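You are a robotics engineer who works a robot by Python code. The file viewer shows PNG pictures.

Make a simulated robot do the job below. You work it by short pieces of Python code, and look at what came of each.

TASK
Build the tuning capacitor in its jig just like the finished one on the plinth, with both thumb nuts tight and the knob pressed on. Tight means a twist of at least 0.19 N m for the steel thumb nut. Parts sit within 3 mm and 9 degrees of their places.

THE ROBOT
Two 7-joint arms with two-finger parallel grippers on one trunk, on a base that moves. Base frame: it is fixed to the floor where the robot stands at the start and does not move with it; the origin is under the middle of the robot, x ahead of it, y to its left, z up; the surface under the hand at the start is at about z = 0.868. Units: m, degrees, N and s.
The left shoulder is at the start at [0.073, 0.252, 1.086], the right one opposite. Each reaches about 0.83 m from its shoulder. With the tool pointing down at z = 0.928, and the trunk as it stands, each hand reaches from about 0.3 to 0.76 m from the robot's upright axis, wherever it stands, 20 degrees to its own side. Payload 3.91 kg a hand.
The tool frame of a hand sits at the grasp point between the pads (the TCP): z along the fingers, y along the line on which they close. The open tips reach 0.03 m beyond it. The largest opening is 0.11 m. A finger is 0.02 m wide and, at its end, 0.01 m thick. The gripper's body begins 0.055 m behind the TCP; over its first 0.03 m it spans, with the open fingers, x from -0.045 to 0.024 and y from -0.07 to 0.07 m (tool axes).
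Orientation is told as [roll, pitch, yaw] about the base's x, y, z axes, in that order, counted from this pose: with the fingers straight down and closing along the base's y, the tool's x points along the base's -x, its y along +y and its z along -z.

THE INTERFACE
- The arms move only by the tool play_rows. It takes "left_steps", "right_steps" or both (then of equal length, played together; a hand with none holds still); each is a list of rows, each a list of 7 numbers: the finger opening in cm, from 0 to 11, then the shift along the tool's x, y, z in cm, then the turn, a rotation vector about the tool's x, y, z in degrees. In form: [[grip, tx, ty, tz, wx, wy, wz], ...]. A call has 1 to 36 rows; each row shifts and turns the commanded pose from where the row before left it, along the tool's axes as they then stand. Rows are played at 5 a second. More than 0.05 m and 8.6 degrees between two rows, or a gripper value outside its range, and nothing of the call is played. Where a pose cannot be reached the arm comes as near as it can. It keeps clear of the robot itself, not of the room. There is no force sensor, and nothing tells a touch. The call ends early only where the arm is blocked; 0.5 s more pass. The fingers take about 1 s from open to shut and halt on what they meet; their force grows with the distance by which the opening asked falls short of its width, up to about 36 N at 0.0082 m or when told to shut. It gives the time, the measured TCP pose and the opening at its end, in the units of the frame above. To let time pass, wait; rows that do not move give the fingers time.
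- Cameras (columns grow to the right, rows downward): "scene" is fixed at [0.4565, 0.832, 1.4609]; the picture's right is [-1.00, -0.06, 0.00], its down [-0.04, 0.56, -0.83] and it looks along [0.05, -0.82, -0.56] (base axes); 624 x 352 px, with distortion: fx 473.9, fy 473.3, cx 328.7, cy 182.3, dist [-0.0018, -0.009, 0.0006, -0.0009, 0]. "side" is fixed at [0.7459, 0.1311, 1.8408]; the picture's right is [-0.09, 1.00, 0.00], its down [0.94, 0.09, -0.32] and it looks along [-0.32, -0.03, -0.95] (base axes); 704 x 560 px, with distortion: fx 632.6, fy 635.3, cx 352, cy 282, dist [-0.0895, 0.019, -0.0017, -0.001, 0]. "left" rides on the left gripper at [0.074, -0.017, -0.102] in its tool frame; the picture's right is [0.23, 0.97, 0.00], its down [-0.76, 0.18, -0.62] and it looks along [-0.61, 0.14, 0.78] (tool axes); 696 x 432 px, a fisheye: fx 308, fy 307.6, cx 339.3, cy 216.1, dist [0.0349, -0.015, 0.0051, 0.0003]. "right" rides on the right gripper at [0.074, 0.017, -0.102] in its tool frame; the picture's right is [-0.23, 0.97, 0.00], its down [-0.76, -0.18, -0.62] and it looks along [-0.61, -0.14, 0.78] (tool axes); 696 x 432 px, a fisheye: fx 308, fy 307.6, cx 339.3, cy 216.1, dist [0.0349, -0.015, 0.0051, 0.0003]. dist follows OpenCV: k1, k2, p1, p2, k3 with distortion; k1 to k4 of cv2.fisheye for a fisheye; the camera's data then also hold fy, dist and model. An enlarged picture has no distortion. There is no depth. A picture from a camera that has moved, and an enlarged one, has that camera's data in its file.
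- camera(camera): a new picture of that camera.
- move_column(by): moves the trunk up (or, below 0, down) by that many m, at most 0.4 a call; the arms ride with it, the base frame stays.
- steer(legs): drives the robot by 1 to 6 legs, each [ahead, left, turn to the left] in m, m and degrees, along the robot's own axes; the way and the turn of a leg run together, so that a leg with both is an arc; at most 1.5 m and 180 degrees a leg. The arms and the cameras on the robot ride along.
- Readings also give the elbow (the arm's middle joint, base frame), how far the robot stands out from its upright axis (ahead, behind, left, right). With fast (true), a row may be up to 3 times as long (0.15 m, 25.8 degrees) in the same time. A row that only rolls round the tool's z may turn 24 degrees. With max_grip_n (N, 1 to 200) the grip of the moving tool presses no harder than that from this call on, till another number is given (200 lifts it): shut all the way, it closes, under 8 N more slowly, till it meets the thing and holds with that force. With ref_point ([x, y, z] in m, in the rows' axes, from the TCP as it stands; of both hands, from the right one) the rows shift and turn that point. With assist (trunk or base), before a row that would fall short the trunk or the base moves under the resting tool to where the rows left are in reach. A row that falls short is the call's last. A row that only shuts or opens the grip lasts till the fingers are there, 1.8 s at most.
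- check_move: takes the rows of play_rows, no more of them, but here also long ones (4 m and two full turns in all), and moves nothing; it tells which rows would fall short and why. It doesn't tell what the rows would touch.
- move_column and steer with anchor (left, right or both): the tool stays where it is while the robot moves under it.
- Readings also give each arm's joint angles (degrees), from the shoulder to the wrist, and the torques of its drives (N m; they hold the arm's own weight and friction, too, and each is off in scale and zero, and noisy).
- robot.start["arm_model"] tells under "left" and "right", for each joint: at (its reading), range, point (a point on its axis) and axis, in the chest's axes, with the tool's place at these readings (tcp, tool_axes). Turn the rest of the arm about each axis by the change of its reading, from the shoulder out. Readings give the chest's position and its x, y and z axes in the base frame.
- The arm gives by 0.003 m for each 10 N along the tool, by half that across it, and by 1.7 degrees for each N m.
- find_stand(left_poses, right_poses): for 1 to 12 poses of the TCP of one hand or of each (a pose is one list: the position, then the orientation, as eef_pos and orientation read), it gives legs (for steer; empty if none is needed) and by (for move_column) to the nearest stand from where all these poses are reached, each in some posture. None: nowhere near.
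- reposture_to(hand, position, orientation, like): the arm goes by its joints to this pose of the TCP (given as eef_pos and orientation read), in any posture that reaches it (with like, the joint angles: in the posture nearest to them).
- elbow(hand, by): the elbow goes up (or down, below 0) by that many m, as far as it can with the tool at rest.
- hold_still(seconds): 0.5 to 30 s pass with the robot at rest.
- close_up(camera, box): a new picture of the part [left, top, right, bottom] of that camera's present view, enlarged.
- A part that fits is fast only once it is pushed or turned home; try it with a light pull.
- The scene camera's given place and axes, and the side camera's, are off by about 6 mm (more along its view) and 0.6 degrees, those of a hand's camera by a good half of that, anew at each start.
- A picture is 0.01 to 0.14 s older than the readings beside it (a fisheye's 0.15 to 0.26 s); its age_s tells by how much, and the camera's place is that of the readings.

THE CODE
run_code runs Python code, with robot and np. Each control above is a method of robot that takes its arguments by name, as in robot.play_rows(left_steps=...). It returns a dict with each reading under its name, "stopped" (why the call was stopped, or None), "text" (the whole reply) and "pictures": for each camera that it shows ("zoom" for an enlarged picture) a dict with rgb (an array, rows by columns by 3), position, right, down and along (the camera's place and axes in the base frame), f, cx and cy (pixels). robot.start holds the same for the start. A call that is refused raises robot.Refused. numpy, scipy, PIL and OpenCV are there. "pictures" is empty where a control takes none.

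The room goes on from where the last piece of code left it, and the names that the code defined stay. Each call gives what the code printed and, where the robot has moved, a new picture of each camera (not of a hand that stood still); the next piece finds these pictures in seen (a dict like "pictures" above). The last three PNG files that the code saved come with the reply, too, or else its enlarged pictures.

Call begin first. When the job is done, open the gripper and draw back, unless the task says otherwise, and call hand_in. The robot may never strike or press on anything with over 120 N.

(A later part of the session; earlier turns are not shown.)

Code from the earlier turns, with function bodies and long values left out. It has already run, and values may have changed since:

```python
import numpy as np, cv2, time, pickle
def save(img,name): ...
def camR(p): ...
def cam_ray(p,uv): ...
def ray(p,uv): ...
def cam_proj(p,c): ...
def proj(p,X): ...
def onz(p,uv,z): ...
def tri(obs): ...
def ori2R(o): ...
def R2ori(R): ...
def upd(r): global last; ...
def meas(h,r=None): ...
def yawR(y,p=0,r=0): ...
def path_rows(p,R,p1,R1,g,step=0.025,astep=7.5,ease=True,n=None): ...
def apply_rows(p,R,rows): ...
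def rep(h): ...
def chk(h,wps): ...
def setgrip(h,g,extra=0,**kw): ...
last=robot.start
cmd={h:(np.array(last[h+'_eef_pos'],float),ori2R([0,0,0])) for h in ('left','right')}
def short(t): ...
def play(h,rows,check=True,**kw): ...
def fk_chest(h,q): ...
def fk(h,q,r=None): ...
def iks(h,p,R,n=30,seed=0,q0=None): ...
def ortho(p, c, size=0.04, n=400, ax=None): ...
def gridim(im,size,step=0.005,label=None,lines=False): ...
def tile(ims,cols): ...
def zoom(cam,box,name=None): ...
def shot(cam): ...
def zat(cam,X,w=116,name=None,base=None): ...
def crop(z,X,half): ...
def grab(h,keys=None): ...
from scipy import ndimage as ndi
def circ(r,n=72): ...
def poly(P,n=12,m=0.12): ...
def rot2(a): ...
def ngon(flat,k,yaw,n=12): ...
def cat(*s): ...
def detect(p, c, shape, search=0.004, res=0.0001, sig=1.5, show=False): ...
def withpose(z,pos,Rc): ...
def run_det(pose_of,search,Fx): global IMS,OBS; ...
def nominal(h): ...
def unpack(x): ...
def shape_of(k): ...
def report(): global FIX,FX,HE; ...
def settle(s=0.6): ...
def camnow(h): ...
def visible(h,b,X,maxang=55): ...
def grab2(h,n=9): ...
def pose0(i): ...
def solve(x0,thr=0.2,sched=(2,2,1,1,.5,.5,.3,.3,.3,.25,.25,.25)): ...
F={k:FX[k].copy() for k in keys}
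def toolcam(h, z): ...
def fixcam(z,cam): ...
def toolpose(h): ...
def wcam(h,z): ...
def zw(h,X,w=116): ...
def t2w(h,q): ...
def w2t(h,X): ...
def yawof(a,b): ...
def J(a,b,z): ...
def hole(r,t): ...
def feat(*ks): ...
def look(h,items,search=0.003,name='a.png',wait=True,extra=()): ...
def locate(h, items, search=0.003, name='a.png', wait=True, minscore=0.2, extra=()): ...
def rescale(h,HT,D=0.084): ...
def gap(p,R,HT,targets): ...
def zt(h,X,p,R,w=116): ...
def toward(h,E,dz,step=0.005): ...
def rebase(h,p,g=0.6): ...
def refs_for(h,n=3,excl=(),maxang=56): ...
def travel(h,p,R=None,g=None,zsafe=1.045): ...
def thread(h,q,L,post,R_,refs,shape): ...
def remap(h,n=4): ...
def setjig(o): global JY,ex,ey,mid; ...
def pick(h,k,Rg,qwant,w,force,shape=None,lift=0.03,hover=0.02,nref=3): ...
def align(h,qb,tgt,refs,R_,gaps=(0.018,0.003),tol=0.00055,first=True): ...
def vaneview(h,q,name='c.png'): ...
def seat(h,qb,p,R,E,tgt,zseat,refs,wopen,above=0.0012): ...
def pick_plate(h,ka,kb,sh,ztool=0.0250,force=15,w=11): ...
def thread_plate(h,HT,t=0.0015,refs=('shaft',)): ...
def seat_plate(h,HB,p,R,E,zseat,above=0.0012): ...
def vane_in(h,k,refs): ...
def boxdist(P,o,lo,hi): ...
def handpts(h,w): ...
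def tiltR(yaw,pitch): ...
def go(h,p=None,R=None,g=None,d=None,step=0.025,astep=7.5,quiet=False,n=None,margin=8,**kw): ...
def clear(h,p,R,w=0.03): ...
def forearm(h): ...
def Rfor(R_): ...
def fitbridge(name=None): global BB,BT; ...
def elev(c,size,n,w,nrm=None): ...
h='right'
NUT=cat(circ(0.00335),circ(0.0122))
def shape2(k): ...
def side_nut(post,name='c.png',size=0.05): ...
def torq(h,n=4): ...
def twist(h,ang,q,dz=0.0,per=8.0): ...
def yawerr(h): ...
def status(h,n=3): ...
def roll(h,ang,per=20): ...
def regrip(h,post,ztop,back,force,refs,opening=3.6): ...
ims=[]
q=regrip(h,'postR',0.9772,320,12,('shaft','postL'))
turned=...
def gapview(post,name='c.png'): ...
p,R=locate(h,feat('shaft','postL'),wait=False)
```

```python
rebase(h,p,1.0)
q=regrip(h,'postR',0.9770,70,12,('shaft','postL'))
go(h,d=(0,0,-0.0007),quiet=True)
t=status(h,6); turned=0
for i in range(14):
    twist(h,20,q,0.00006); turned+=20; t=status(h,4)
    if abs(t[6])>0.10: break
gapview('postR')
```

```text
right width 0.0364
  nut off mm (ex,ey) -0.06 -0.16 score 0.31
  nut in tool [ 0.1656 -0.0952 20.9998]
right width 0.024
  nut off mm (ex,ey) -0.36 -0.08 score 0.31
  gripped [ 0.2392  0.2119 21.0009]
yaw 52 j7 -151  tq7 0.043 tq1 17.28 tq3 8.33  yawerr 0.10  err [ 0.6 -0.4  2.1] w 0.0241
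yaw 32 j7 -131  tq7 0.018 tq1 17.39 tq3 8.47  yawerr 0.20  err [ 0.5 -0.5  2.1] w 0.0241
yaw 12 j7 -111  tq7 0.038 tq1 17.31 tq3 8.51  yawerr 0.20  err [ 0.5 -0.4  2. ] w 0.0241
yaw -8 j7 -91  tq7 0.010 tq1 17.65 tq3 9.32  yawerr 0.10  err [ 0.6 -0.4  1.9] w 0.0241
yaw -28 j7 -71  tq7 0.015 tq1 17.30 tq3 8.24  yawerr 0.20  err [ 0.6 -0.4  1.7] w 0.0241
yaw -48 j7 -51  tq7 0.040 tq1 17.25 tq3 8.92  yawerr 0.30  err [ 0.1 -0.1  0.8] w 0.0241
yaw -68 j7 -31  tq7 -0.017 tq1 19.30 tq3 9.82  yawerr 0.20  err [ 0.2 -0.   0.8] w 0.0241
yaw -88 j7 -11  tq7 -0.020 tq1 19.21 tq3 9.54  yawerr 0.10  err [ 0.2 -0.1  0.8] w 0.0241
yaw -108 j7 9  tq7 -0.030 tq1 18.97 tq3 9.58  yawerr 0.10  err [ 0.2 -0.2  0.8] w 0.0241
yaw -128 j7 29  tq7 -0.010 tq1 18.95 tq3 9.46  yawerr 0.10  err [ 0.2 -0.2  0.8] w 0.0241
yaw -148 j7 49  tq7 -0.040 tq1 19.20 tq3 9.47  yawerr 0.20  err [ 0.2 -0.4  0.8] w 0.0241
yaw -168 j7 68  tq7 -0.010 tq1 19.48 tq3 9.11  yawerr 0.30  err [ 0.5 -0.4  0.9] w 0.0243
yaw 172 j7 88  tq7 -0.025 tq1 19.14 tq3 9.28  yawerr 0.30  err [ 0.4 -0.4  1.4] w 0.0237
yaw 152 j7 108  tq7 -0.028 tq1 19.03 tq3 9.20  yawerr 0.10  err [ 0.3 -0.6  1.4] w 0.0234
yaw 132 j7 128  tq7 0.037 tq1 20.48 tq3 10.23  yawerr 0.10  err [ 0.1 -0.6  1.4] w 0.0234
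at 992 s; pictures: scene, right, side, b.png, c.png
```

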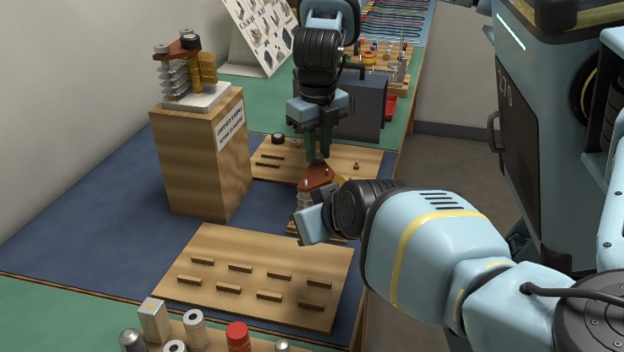

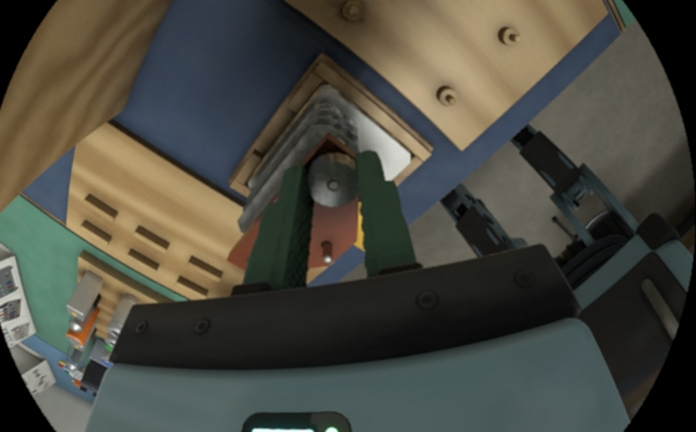

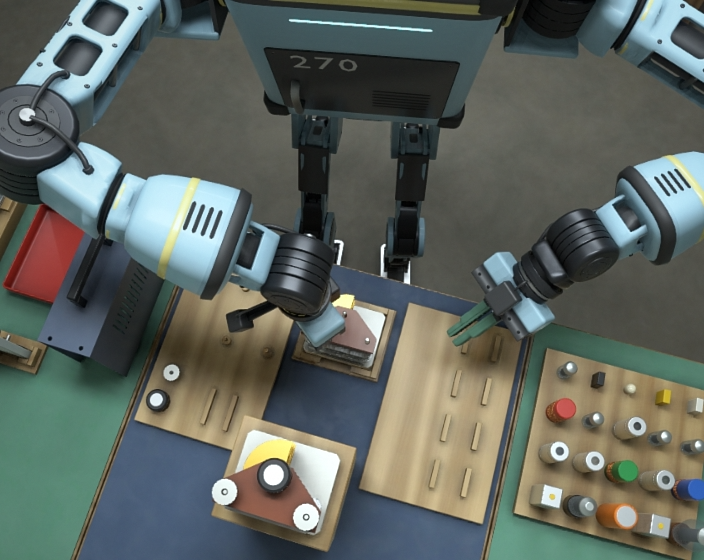

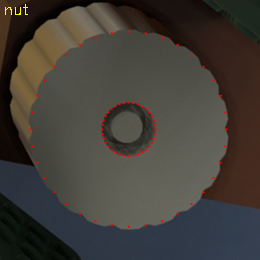

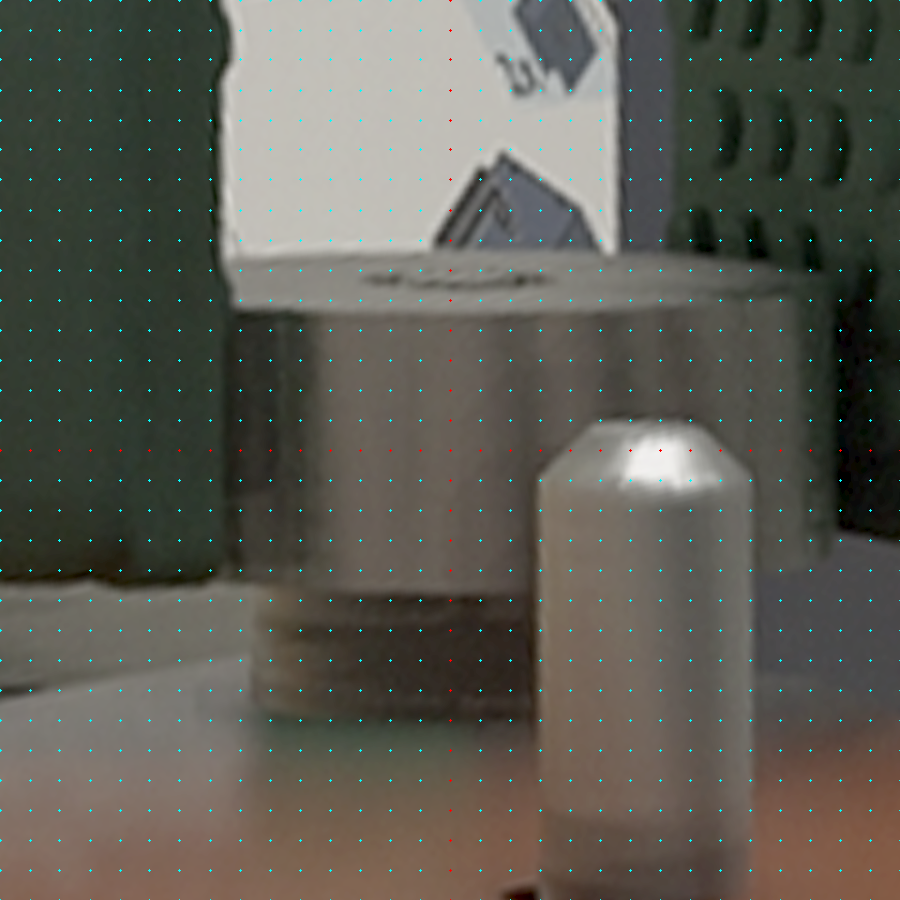

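```python
t=status(h,10)
for i in range(3):
    twist(h,10,q,0.00003); t=status(h,8)
    if abs(t[6])>0.2: break
gapview('postR'); save(zw(h,t2w(h,q),116)['rgb'],'b.png')
```

```text
yaw 132 j7 128  tq7 0.065 tq1 20.36 tq3 9.91  yawerr 0.10  err [ 0.1 -0.7  1.5] w 0.0234
yaw 122 j7 138  tq7 0.043 tq1 19.74 tq3 9.81  yawerr 0.10  err [ 0.4 -1.   1.2] w 0.0241
yaw 112 j7 148  tq7 -0.014 tq1 19.05 tq3 8.80  yawerr 0.30  err [-0.  -0.5  1.4] w 0.0243
yaw 102 j7 158  tq7 0.016 tq1 18.48 tq3 8.52  yawerr 0.50  err [-1.7 -0.7  2.7] w 0.0238
at 1011 s; pictures: scene, right, side, c.png, b.png
```

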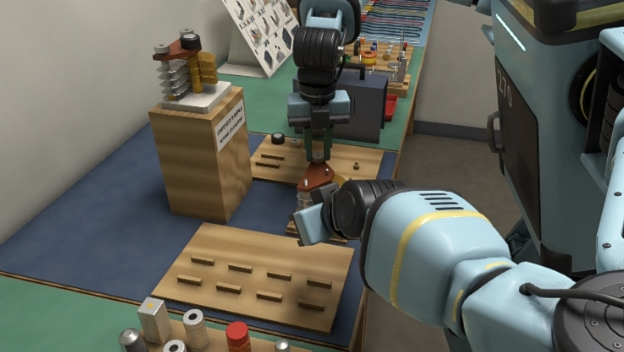

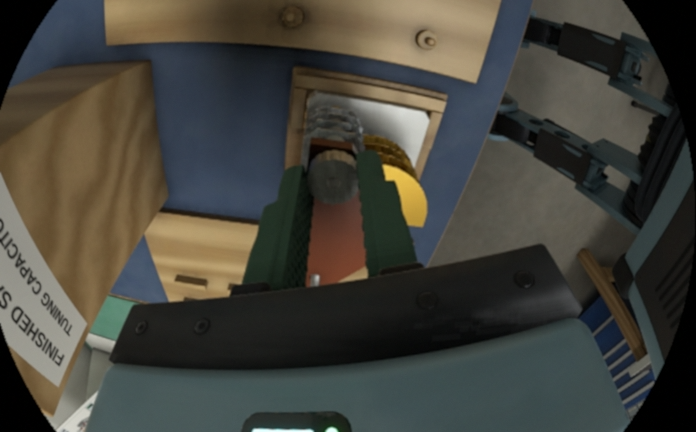

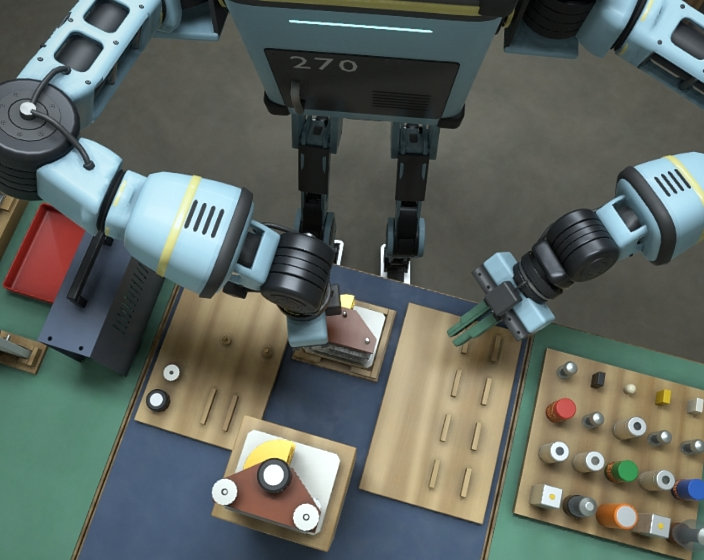

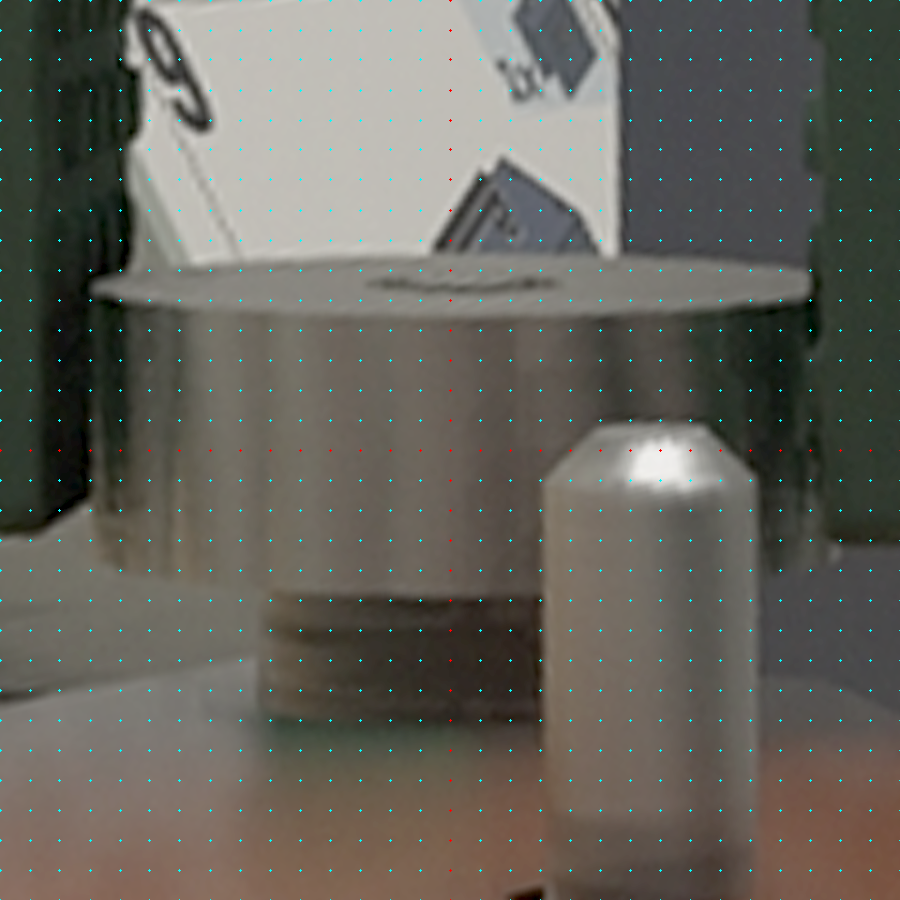

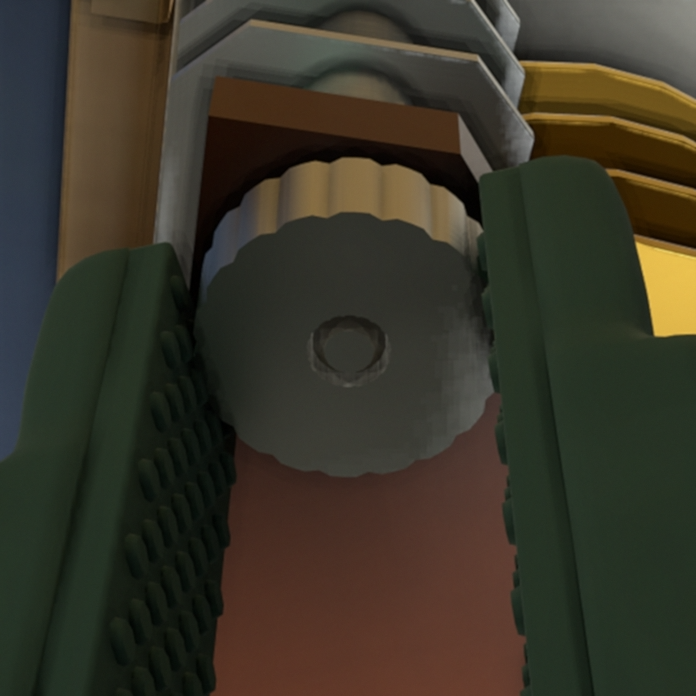

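```python
def knurl(h,post,ztop,name=None,N=None):
    c=np.r_[F[post][:2],ztop]; z=zw(h,c); Y,sc=detect(z,c,NUT,0.003)
    th=np.radians(np.arange(0,360,1.0)); rr=np.arange(0.0108,0.0136,0.00004)
    P=Y+np.stack([np.outer(np.cos(th),rr),np.outer(np.sin(th),rr),np.zeros((360,len(rr)))],-1)
    uv=proj(z,P.reshape(-1,3)).reshape(360,len(rr),2).astype(np.float32)
    pol=cv2.remap(np.ascontiguousarray(z['rgb']),uv[...,0],uv[...,1],cv2.INTER_CUBIC); f=np.log(pol.astype(np.float32)+12)
    g=np.sqrt(sum(ndi.gaussian_filter(f[...,i],(0.7,2.5),order=(0,1))**2 for i in range(3))); g[:,:6]=0; g[:,-6:]=0
    re=rr[g.argmax(1)]; xt=cmd[h][1][:,0]; a0=np.arctan2(xt[1],xt[0]); m=np.abs(np.cos(th-a0))>np.cos(np.radians(42))
    d=re-ndi.uniform_filter1d(ndi.median_filter(re,19,mode='wrap'),19,mode='wrap'); d=np.clip(d,-3e-4,3e-4)*m
    if N is None: print({n:round(float(np.abs((d*np.exp(1j*n*th)).sum())/m.sum()*1e6)) for n in range(14,28)}); N=20
    A=(d*np.exp(1j*N*th)).sum()/m.sum()
    if name: save(cv2.resize(pol.transpose(1,0,2),(1080,280)),name)
    return np.degrees(np.angle(A))/N, abs(A)*1e6
setgrip(h,3.6,max_grip_n=200); roll(h,-248); p,R=locate(h,feat('shaft','postL')); rebase(h,p,1.0)
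go(h,np.r_[F['postR'][:2],0.9762+0.021],step=0.002,quiet=True); settle()
print(knurl(h,'postR',0.9763,'b.png')); base7=status(h,10)
```

```text
right width 0.0358
  true-cmd (ex,ey,z) -0.29 -0.26 1.41 | res {'shaft': 0.06, 'postL': 0.09}
{14: 12, 15: 4, 16: 57, 17: 4, 18: 78, 19: 3, 20: 55, 21: 2, 22: 10, 23: 2, 24: 18, 25: 3, 26: 11, 27: 3}
(np.float64(3.8715942918183943), np.float64(55.02278250739442))
yaw -10 j7 -89  tq7 -0.020 tq1 19.15 tq3 9.64  yawerr 0.30  err [-0.3  0.  -0.7] w 0.0358
at 1022 s; pictures: scene, right, side, a.png, b.png
```

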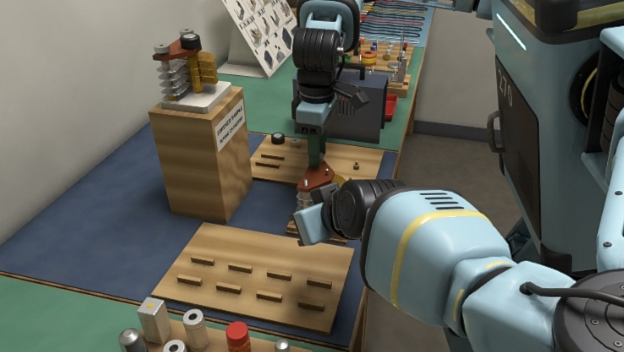

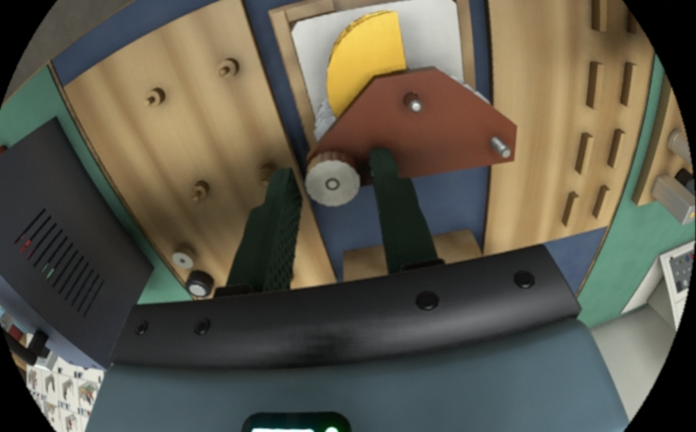

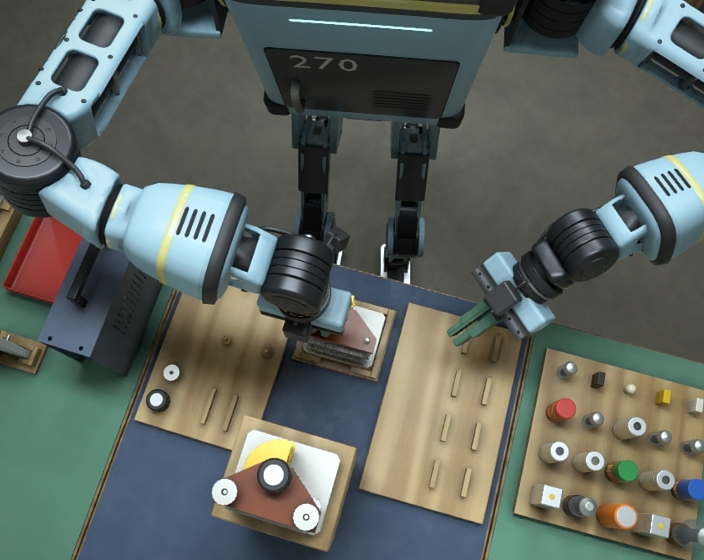

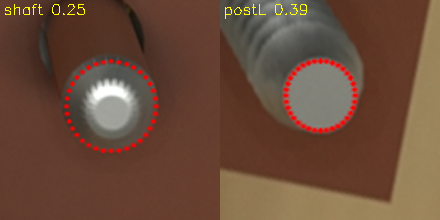

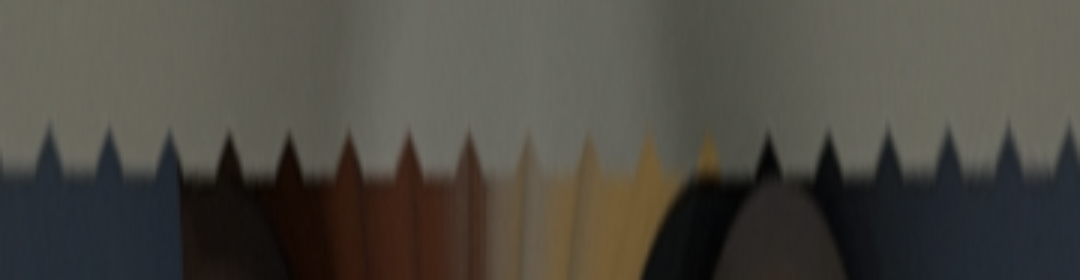

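```python
setgrip(h,0,extra=1,max_grip_n=30); settle()
o=look(h,{'nut':(np.r_[F['postR'][:2],0.9763],NUT)},search=0.003,name=None); q=w2t(h,o['nut'])
def creepturn(post,ztop,step,n,stop,base):
    ph0=knurl(h,post,ztop,N=18)[0]; tot=0; hand=0
    for i in range(n):
        r=twist(h,step,q,0.0); hand+=step; t0=r[h+'_joint torques'][6]
        ts=[settle(0.5)[h+'_joint torques'][6] for _ in range(6)]
        ph,a=knurl(h,post,ztop,N=18); dd=(ph0-ph+8)%20-8; tot+=dd; ph0=ph
        print('hand %3.0f nut %5.1f (amp %.0f) tq first %.2f mean %.3f (%.2f..%.2f) yawerr %.2f w %.4f'%(hand,tot,a,t0-base,np.mean(ts)-base,np.mean(ts[:3])-base,np.mean(ts[3:])-base,yawerr(h),last[h+'_grip_width']))
        if np.mean(ts)-base>stop: break
creepturn('postR',0.9763,4,8,0.27,base7[6])
```

```text
right width 0.0233
  nut off mm (ex,ey) -0.40 0.19 score 0.37
hand   4 nut   1.3 (amp 77) tq first 0.16 mean 0.070 (0.08..0.06) yawerr 0.10 w 0.0231
hand   8 nut   4.7 (amp 77) tq first 0.14 mean 0.050 (0.04..0.06) yawerr 0.30 w 0.0231
hand  12 nut   8.0 (amp 76) tq first 0.22 mean 0.060 (0.06..0.06) yawerr -0.10 w 0.0231
hand  16 nut  12.0 (amp 73) tq first 0.27 mean 0.083 (0.12..0.04) yawerr 0.10 w 0.0231
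hand  20 nut  16.0 (amp 75) tq first 0.20 mean 0.067 (0.07..0.07) yawerr 0.10 w 0.0231
hand  24 nut  19.9 (amp 74) tq first 0.18 mean 0.122 (0.15..0.09) yawerr 0.20 w 0.0231
hand  28 nut  23.6 (amp 72) tq first 0.21 mean 0.127 (0.16..0.09) yawerr 0.10 w 0.0231
hand  32 nut  27.5 (amp 74) tq first 0.20 mean 0.037 (0.07..0.01) yawerr 0.20 w 0.0231
at 1054 s; pictures: scene, right, side, 2845_zoom.png, 2854_zoom.png, 2863_zoom.png
```

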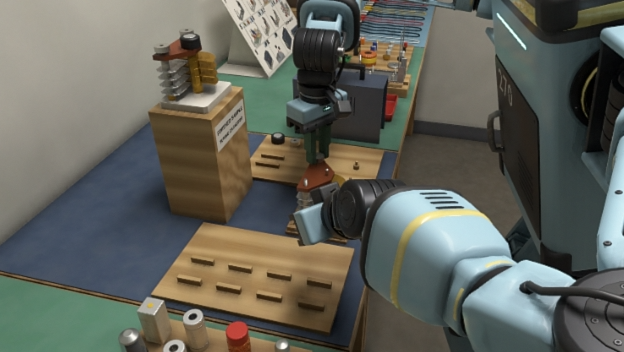

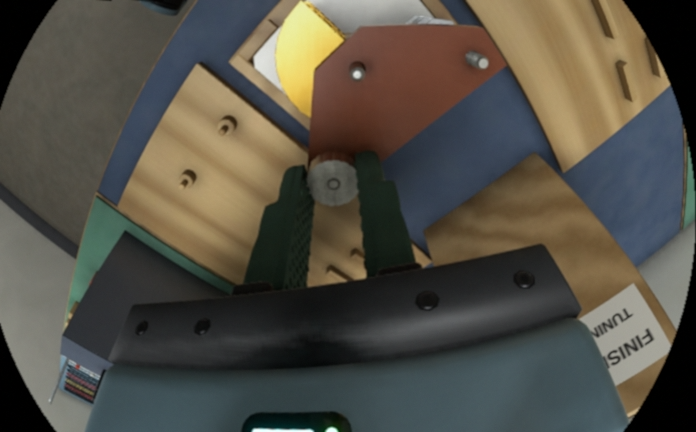

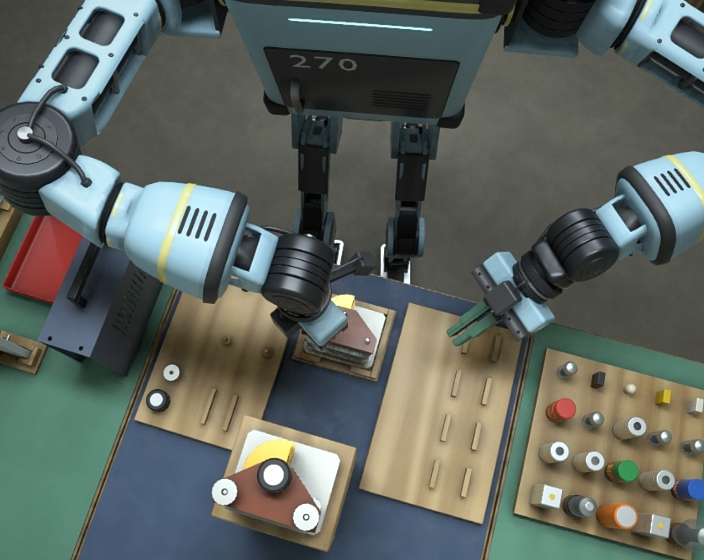

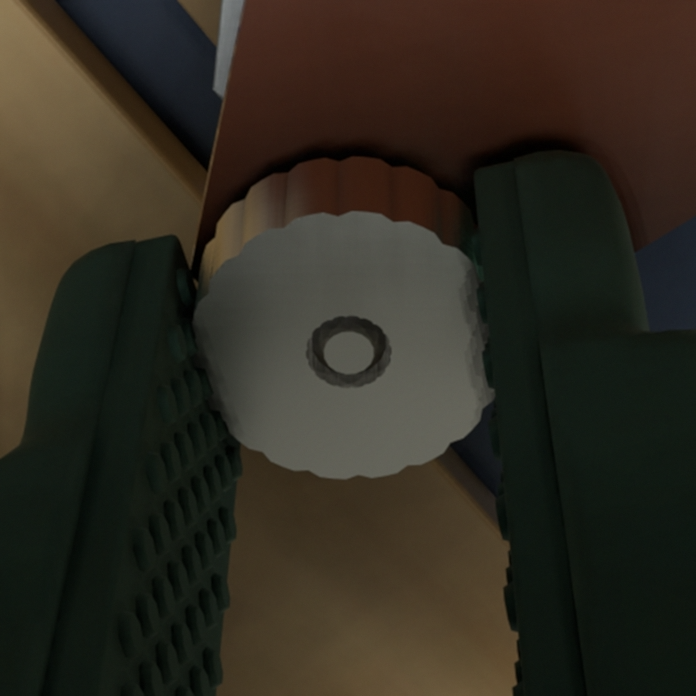

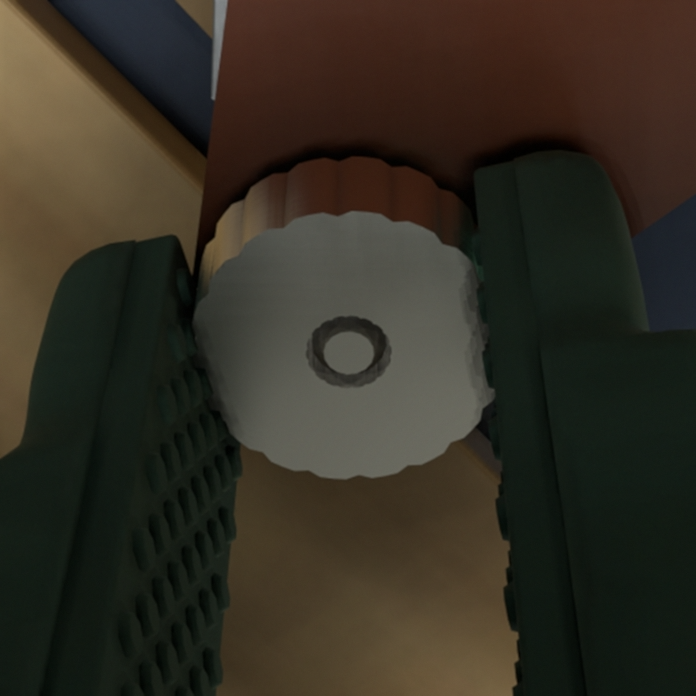

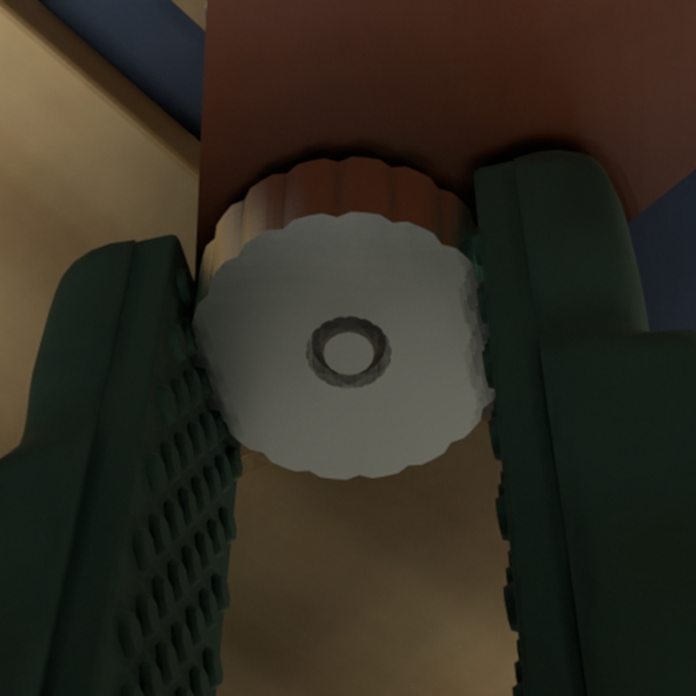

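```python
setgrip(h,3.6,max_grip_n=200); roll(h,-60); settle()
f=[];m=[]
for i in range(15):
    r=twist(h,4,np.zeros(3),0.0); f.append(r[h+'_joint torques'][6]); m.append(np.mean([settle(0.5)[h+'_joint torques'][6] for _ in range(3)]))
print('free: first',np.round(f,2),np.mean(f),np.std(f),'rest',np.mean(m),np.std(m))
FREE1,FREE0=np.mean(f),np.mean(m)
gapview('postR')
```

```text
right width 0.0359
free: first [-0.01 -0.02 -0.01  0.    0.05 -0.14 -0.05  0.02  0.05  0.07  0.03 -0.02  0.03  0.07  0.02] 0.006000000000000001 0.05161395160225577 rest -0.03266666666666667 0.022251092357704852
at 1086 s; pictures: scene, right, side, c.png
```

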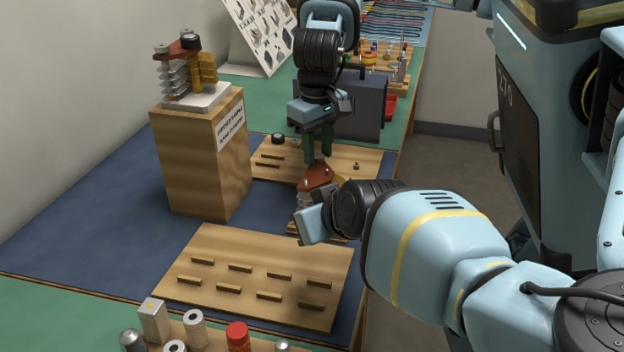

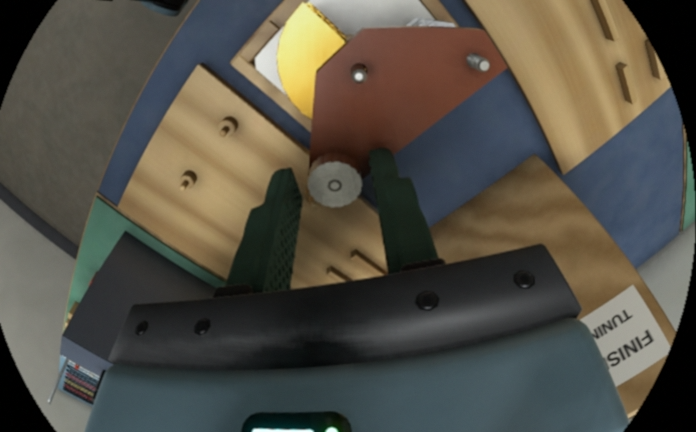

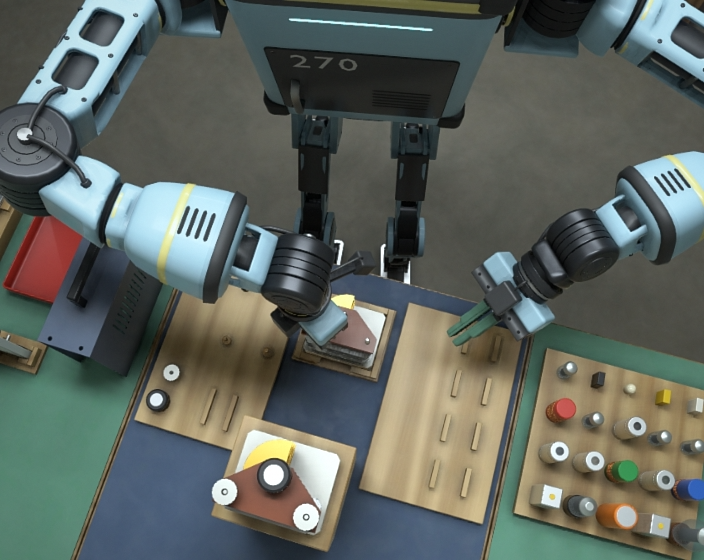

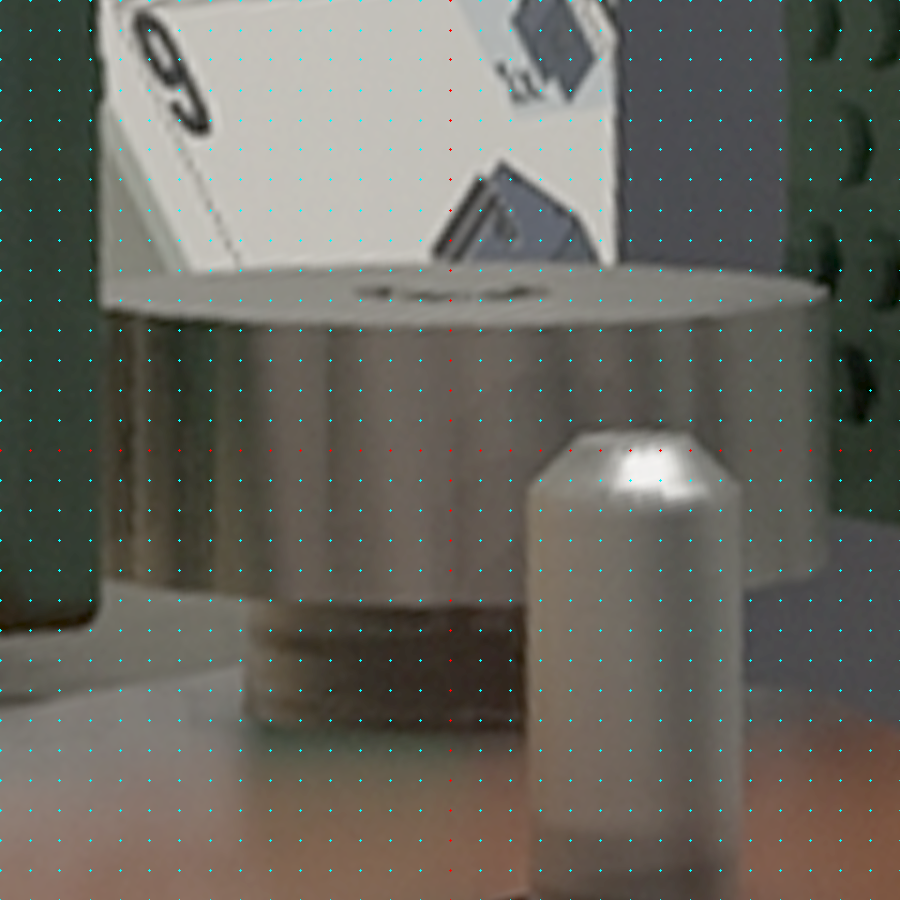

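```python
import inspect
o=look(h,{'nut':(np.r_[F['postR'][:2],0.9763],NUT)},search=0.003,name='b.png'); print(w2t(h,o['nut'])*1000)
status(h)
setgrip(h,0,extra=1,max_grip_n=34)
o=look(h,{'nut':(np.r_[F['postR'][:2],0.9763],NUT)},search=0.003,name='a.png'); q=w2t(h,o['nut']); print(q*1000)
status(h)
creepturn('postR',0.9763,4,6,0.3,FREE1)
print(last['time'])
```

```text
nut off mm (ex,ey) 0.60 -0.01 score 0.36
[-0.5252  0.5134 20.9   ]
yaw -42 j7 -57  tq7 0.033 tq1 19.38 tq3 9.40  yawerr -0.00  err [-1.3 -1.2 -0.5] w 0.0359
right width 0.0228
  nut off mm (ex,ey) 0.37 -0.34 score 0.33
[-0.5036  0.1131 20.9   ]
yaw -42 j7 -57  tq7 0.020 tq1 18.96 tq3 9.13  yawerr -0.00  err [-1.1 -1.2 -0.4] w 0.0228
hand   4 nut   4.1 (amp 74) tq first 0.19 mean 0.019 (0.02..0.02) yawerr 0.20 w 0.0228
hand   8 nut   8.2 (amp 74) tq first 0.18 mean 0.016 (0.05..-0.02) yawerr 0.30 w 0.0228
hand  12 nut  12.1 (amp 76) tq first 0.22 mean 0.089 (0.12..0.06) yawerr 0.10 w 0.0228
hand  16 nut  15.9 (amp 75) tq first 0.18 mean 0.057 (0.08..0.03) yawerr 0.10 w 0.0228
hand  20 nut  19.8 (amp 74) tq first 0.15 mean 0.036 (0.06..0.01) yawerr 0.10 w 0.0228
hand  24 nut  23.0 (amp 75) tq first 0.17 mean 0.069 (0.10..0.04) yawerr 0.00 w 0.0228
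1114.8
at 1115 s; pictures: scene, right, side, b.png, a.png
```

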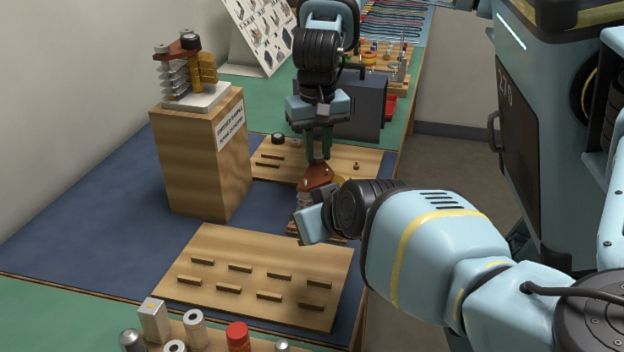

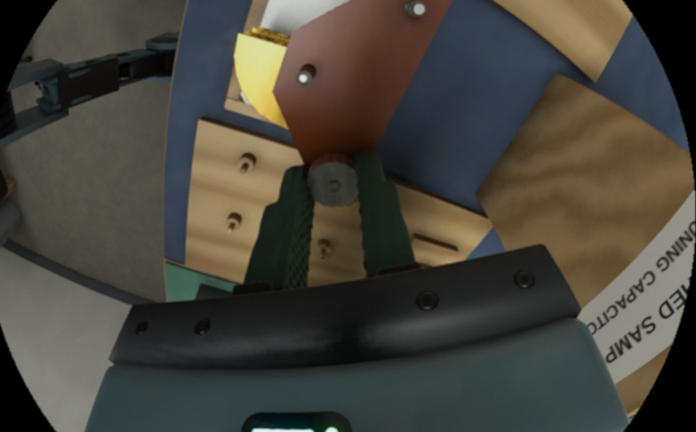

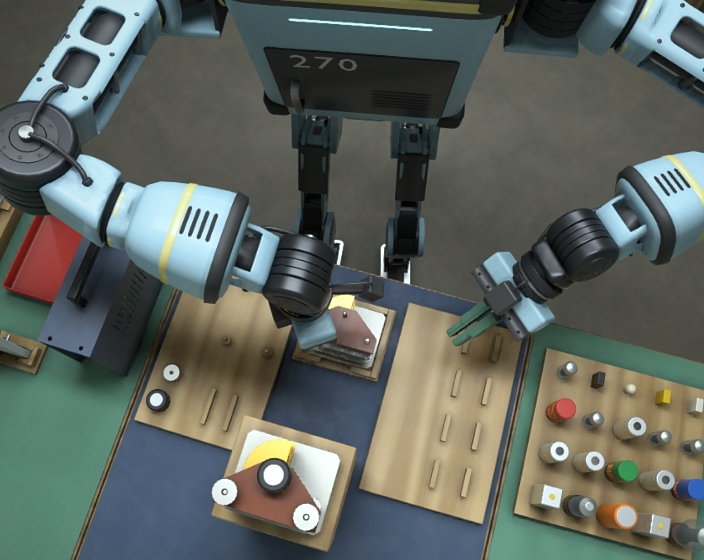

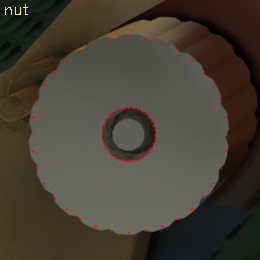

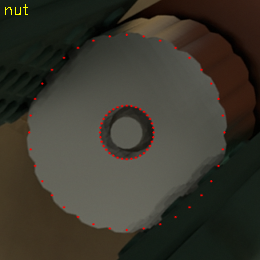

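```python
def creep2(post,ztop,step,n,stop,base=FREE1):
    ph0=knurl(h,post,ztop,N=18)[0]; tot=0; hand=0; T=[]
    for i in range(n):
        r=twist(h,step,q,0.0); hand+=step; t0=r[h+'_joint torques'][6]; ye=yawerr(h); T.append(t0-base)
        t1=settle(0.5)[h+'_joint torques'][6]
        ph,a=knurl(h,post,ztop,N=18); dd=(ph0-ph+8)%20-8; tot+=dd; ph0=ph
        print('hand %3.0f nut %5.1f (d %.1f amp %.0f) tq first %.2f then %.2f yawerr %.2f -> %.2f tq1 %.2f'%(hand,tot,dd,a,t0-base,t1-base,ye,yawerr(h),last[h+'_joint torques'][0]))
        if len(T)>=3 and np.mean(T[-3:])>stop: break
    return T
T=creep2('postR',0.9763,6,10,0.3); print(np.mean(T[:5]),np.mean(T[-5:]))
status(h)
```

```text
hand   6 nut   5.3 (d 5.3 amp 72) tq first 0.33 then 0.18 yawerr -0.50 -> -0.20 tq1 18.48
hand  12 nut  11.6 (d 6.2 amp 73) tq first 0.28 then 0.18 yawerr -0.50 -> 0.00 tq1 19.94
hand  18 nut  17.4 (d 5.8 amp 73) tq first 0.27 then 0.12 yawerr -0.30 -> -0.10 tq1 20.09
hand  24 nut  23.3 (d 5.9 amp 74) tq first 0.14 then 0.14 yawerr 0.10 -> 0.20 tq1 20.64
hand  30 nut  29.0 (d 5.7 amp 77) tq first 0.24 then 0.17 yawerr -0.10 -> 0.20 tq1 20.56
hand  36 nut  34.6 (d 5.5 amp 77) tq first 0.30 then 0.07 yawerr -0.30 -> -0.10 tq1 19.39
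hand  42 nut  40.4 (d 5.9 amp 76) tq first 0.34 then 0.19 yawerr -0.50 -> -0.20 tq1 18.77
hand  48 nut  46.7 (d 6.3 amp 76) tq first 0.35 then 0.24 yawerr -0.30 -> 0.20 tq1 19.42
0.256 0.278
yaw -114 j7 14  tq7 0.140 tq1 19.82 tq3 9.47  yawerr 0.30  err [-0.3  1.   0.2] w 0.0229
at 1126 s; pictures: scene, right, side, 3037_zoom.png, 3041_zoom.png, 3045_zoom.png
```

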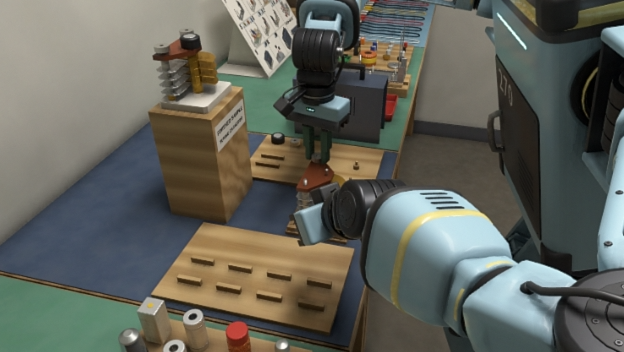

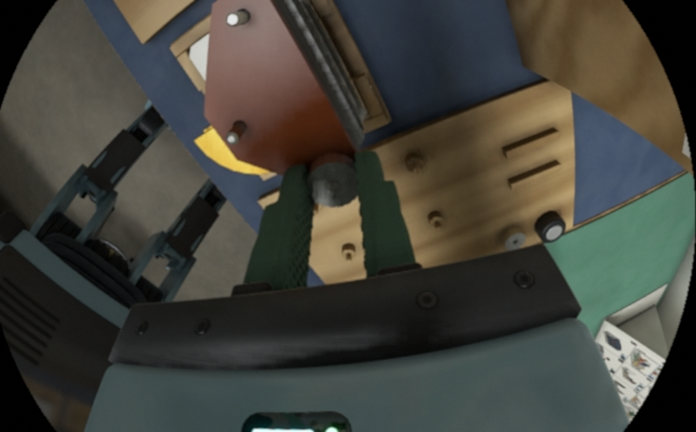

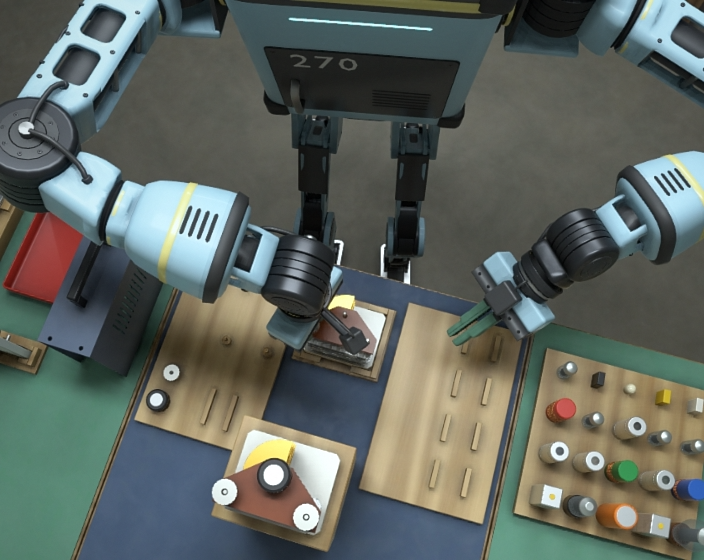

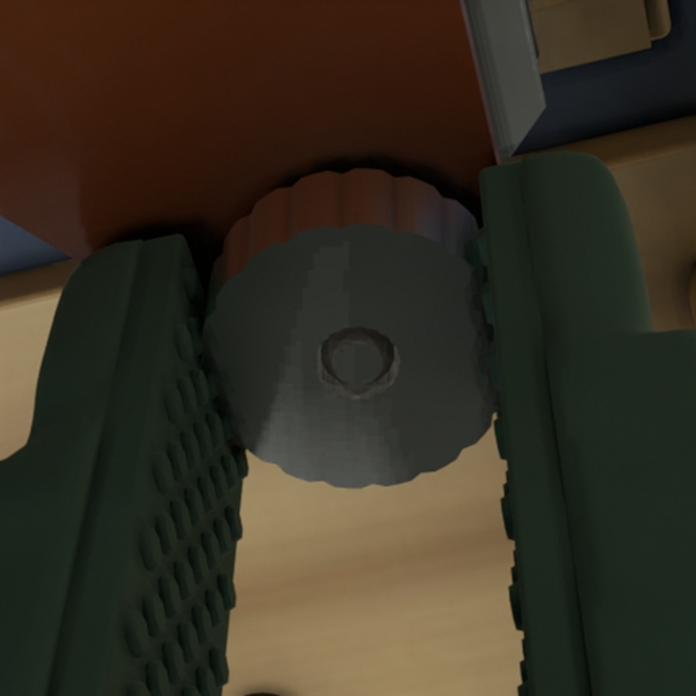

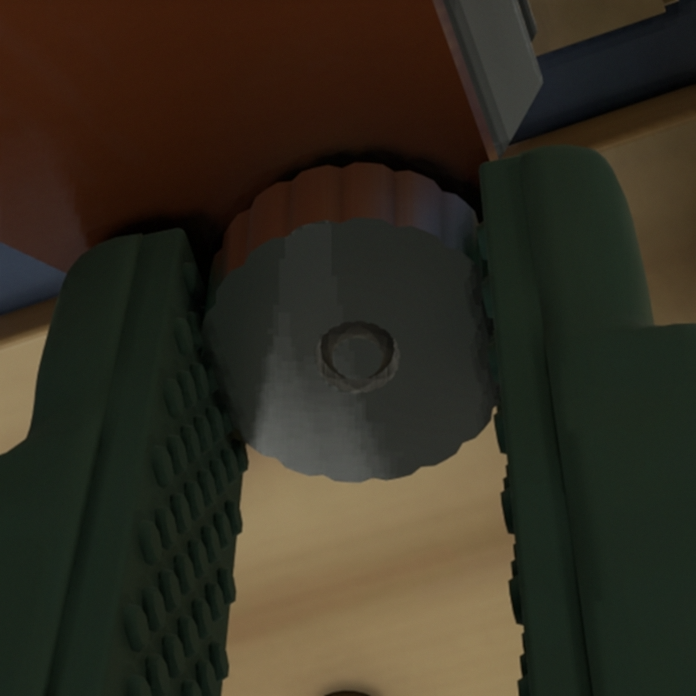

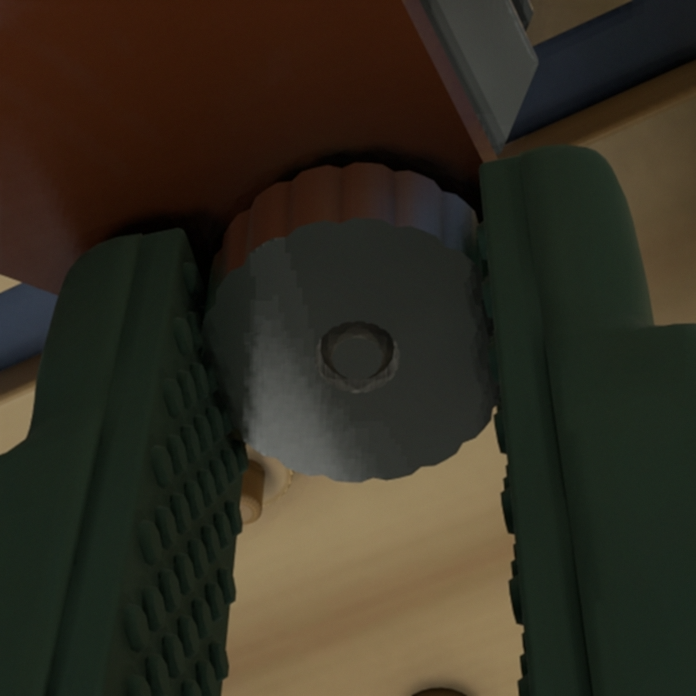

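```python
setgrip(h,3.8,max_grip_n=200)
go(h,d=(0,0,0.05),step=0.012)
Rg=yawR(-98)
print(last['right_elbow']); print(forearm(h))
travel(h,(0.50,-0.03,1.05),Rg)
print(last['right_elbow'],last['right_joint angles']); print(forearm(h))
settle()
```

```text
right width 0.0376
right pos [0.5198 0.0472 1.0474] ori [  -0.2    0.  -114.3] err mm [-1.  -0.6  0.2] w 0.0376 t 1127.9
[0.437, -0.2448, 1.2892]
  forearm clearance box 178 plinth 103 elbow [ 0.437  -0.2448  1.2892] [117.8, 19.3, -103.2, 100.9, -79.6, 79.2, 13.4]
None
[0.4052, -0.3177, 1.2923] [119.7, 33.2, -104.5, 113.4, -81.6, 79.5, -4.1]
  forearm clearance box 167 plinth 121 elbow [ 0.4052 -0.3177  1.2923] [119.7, 33.2, -104.5, 113.4, -81.6, 79.5, -4.1]
None
at 1130 s; pictures: scene, right, side
```

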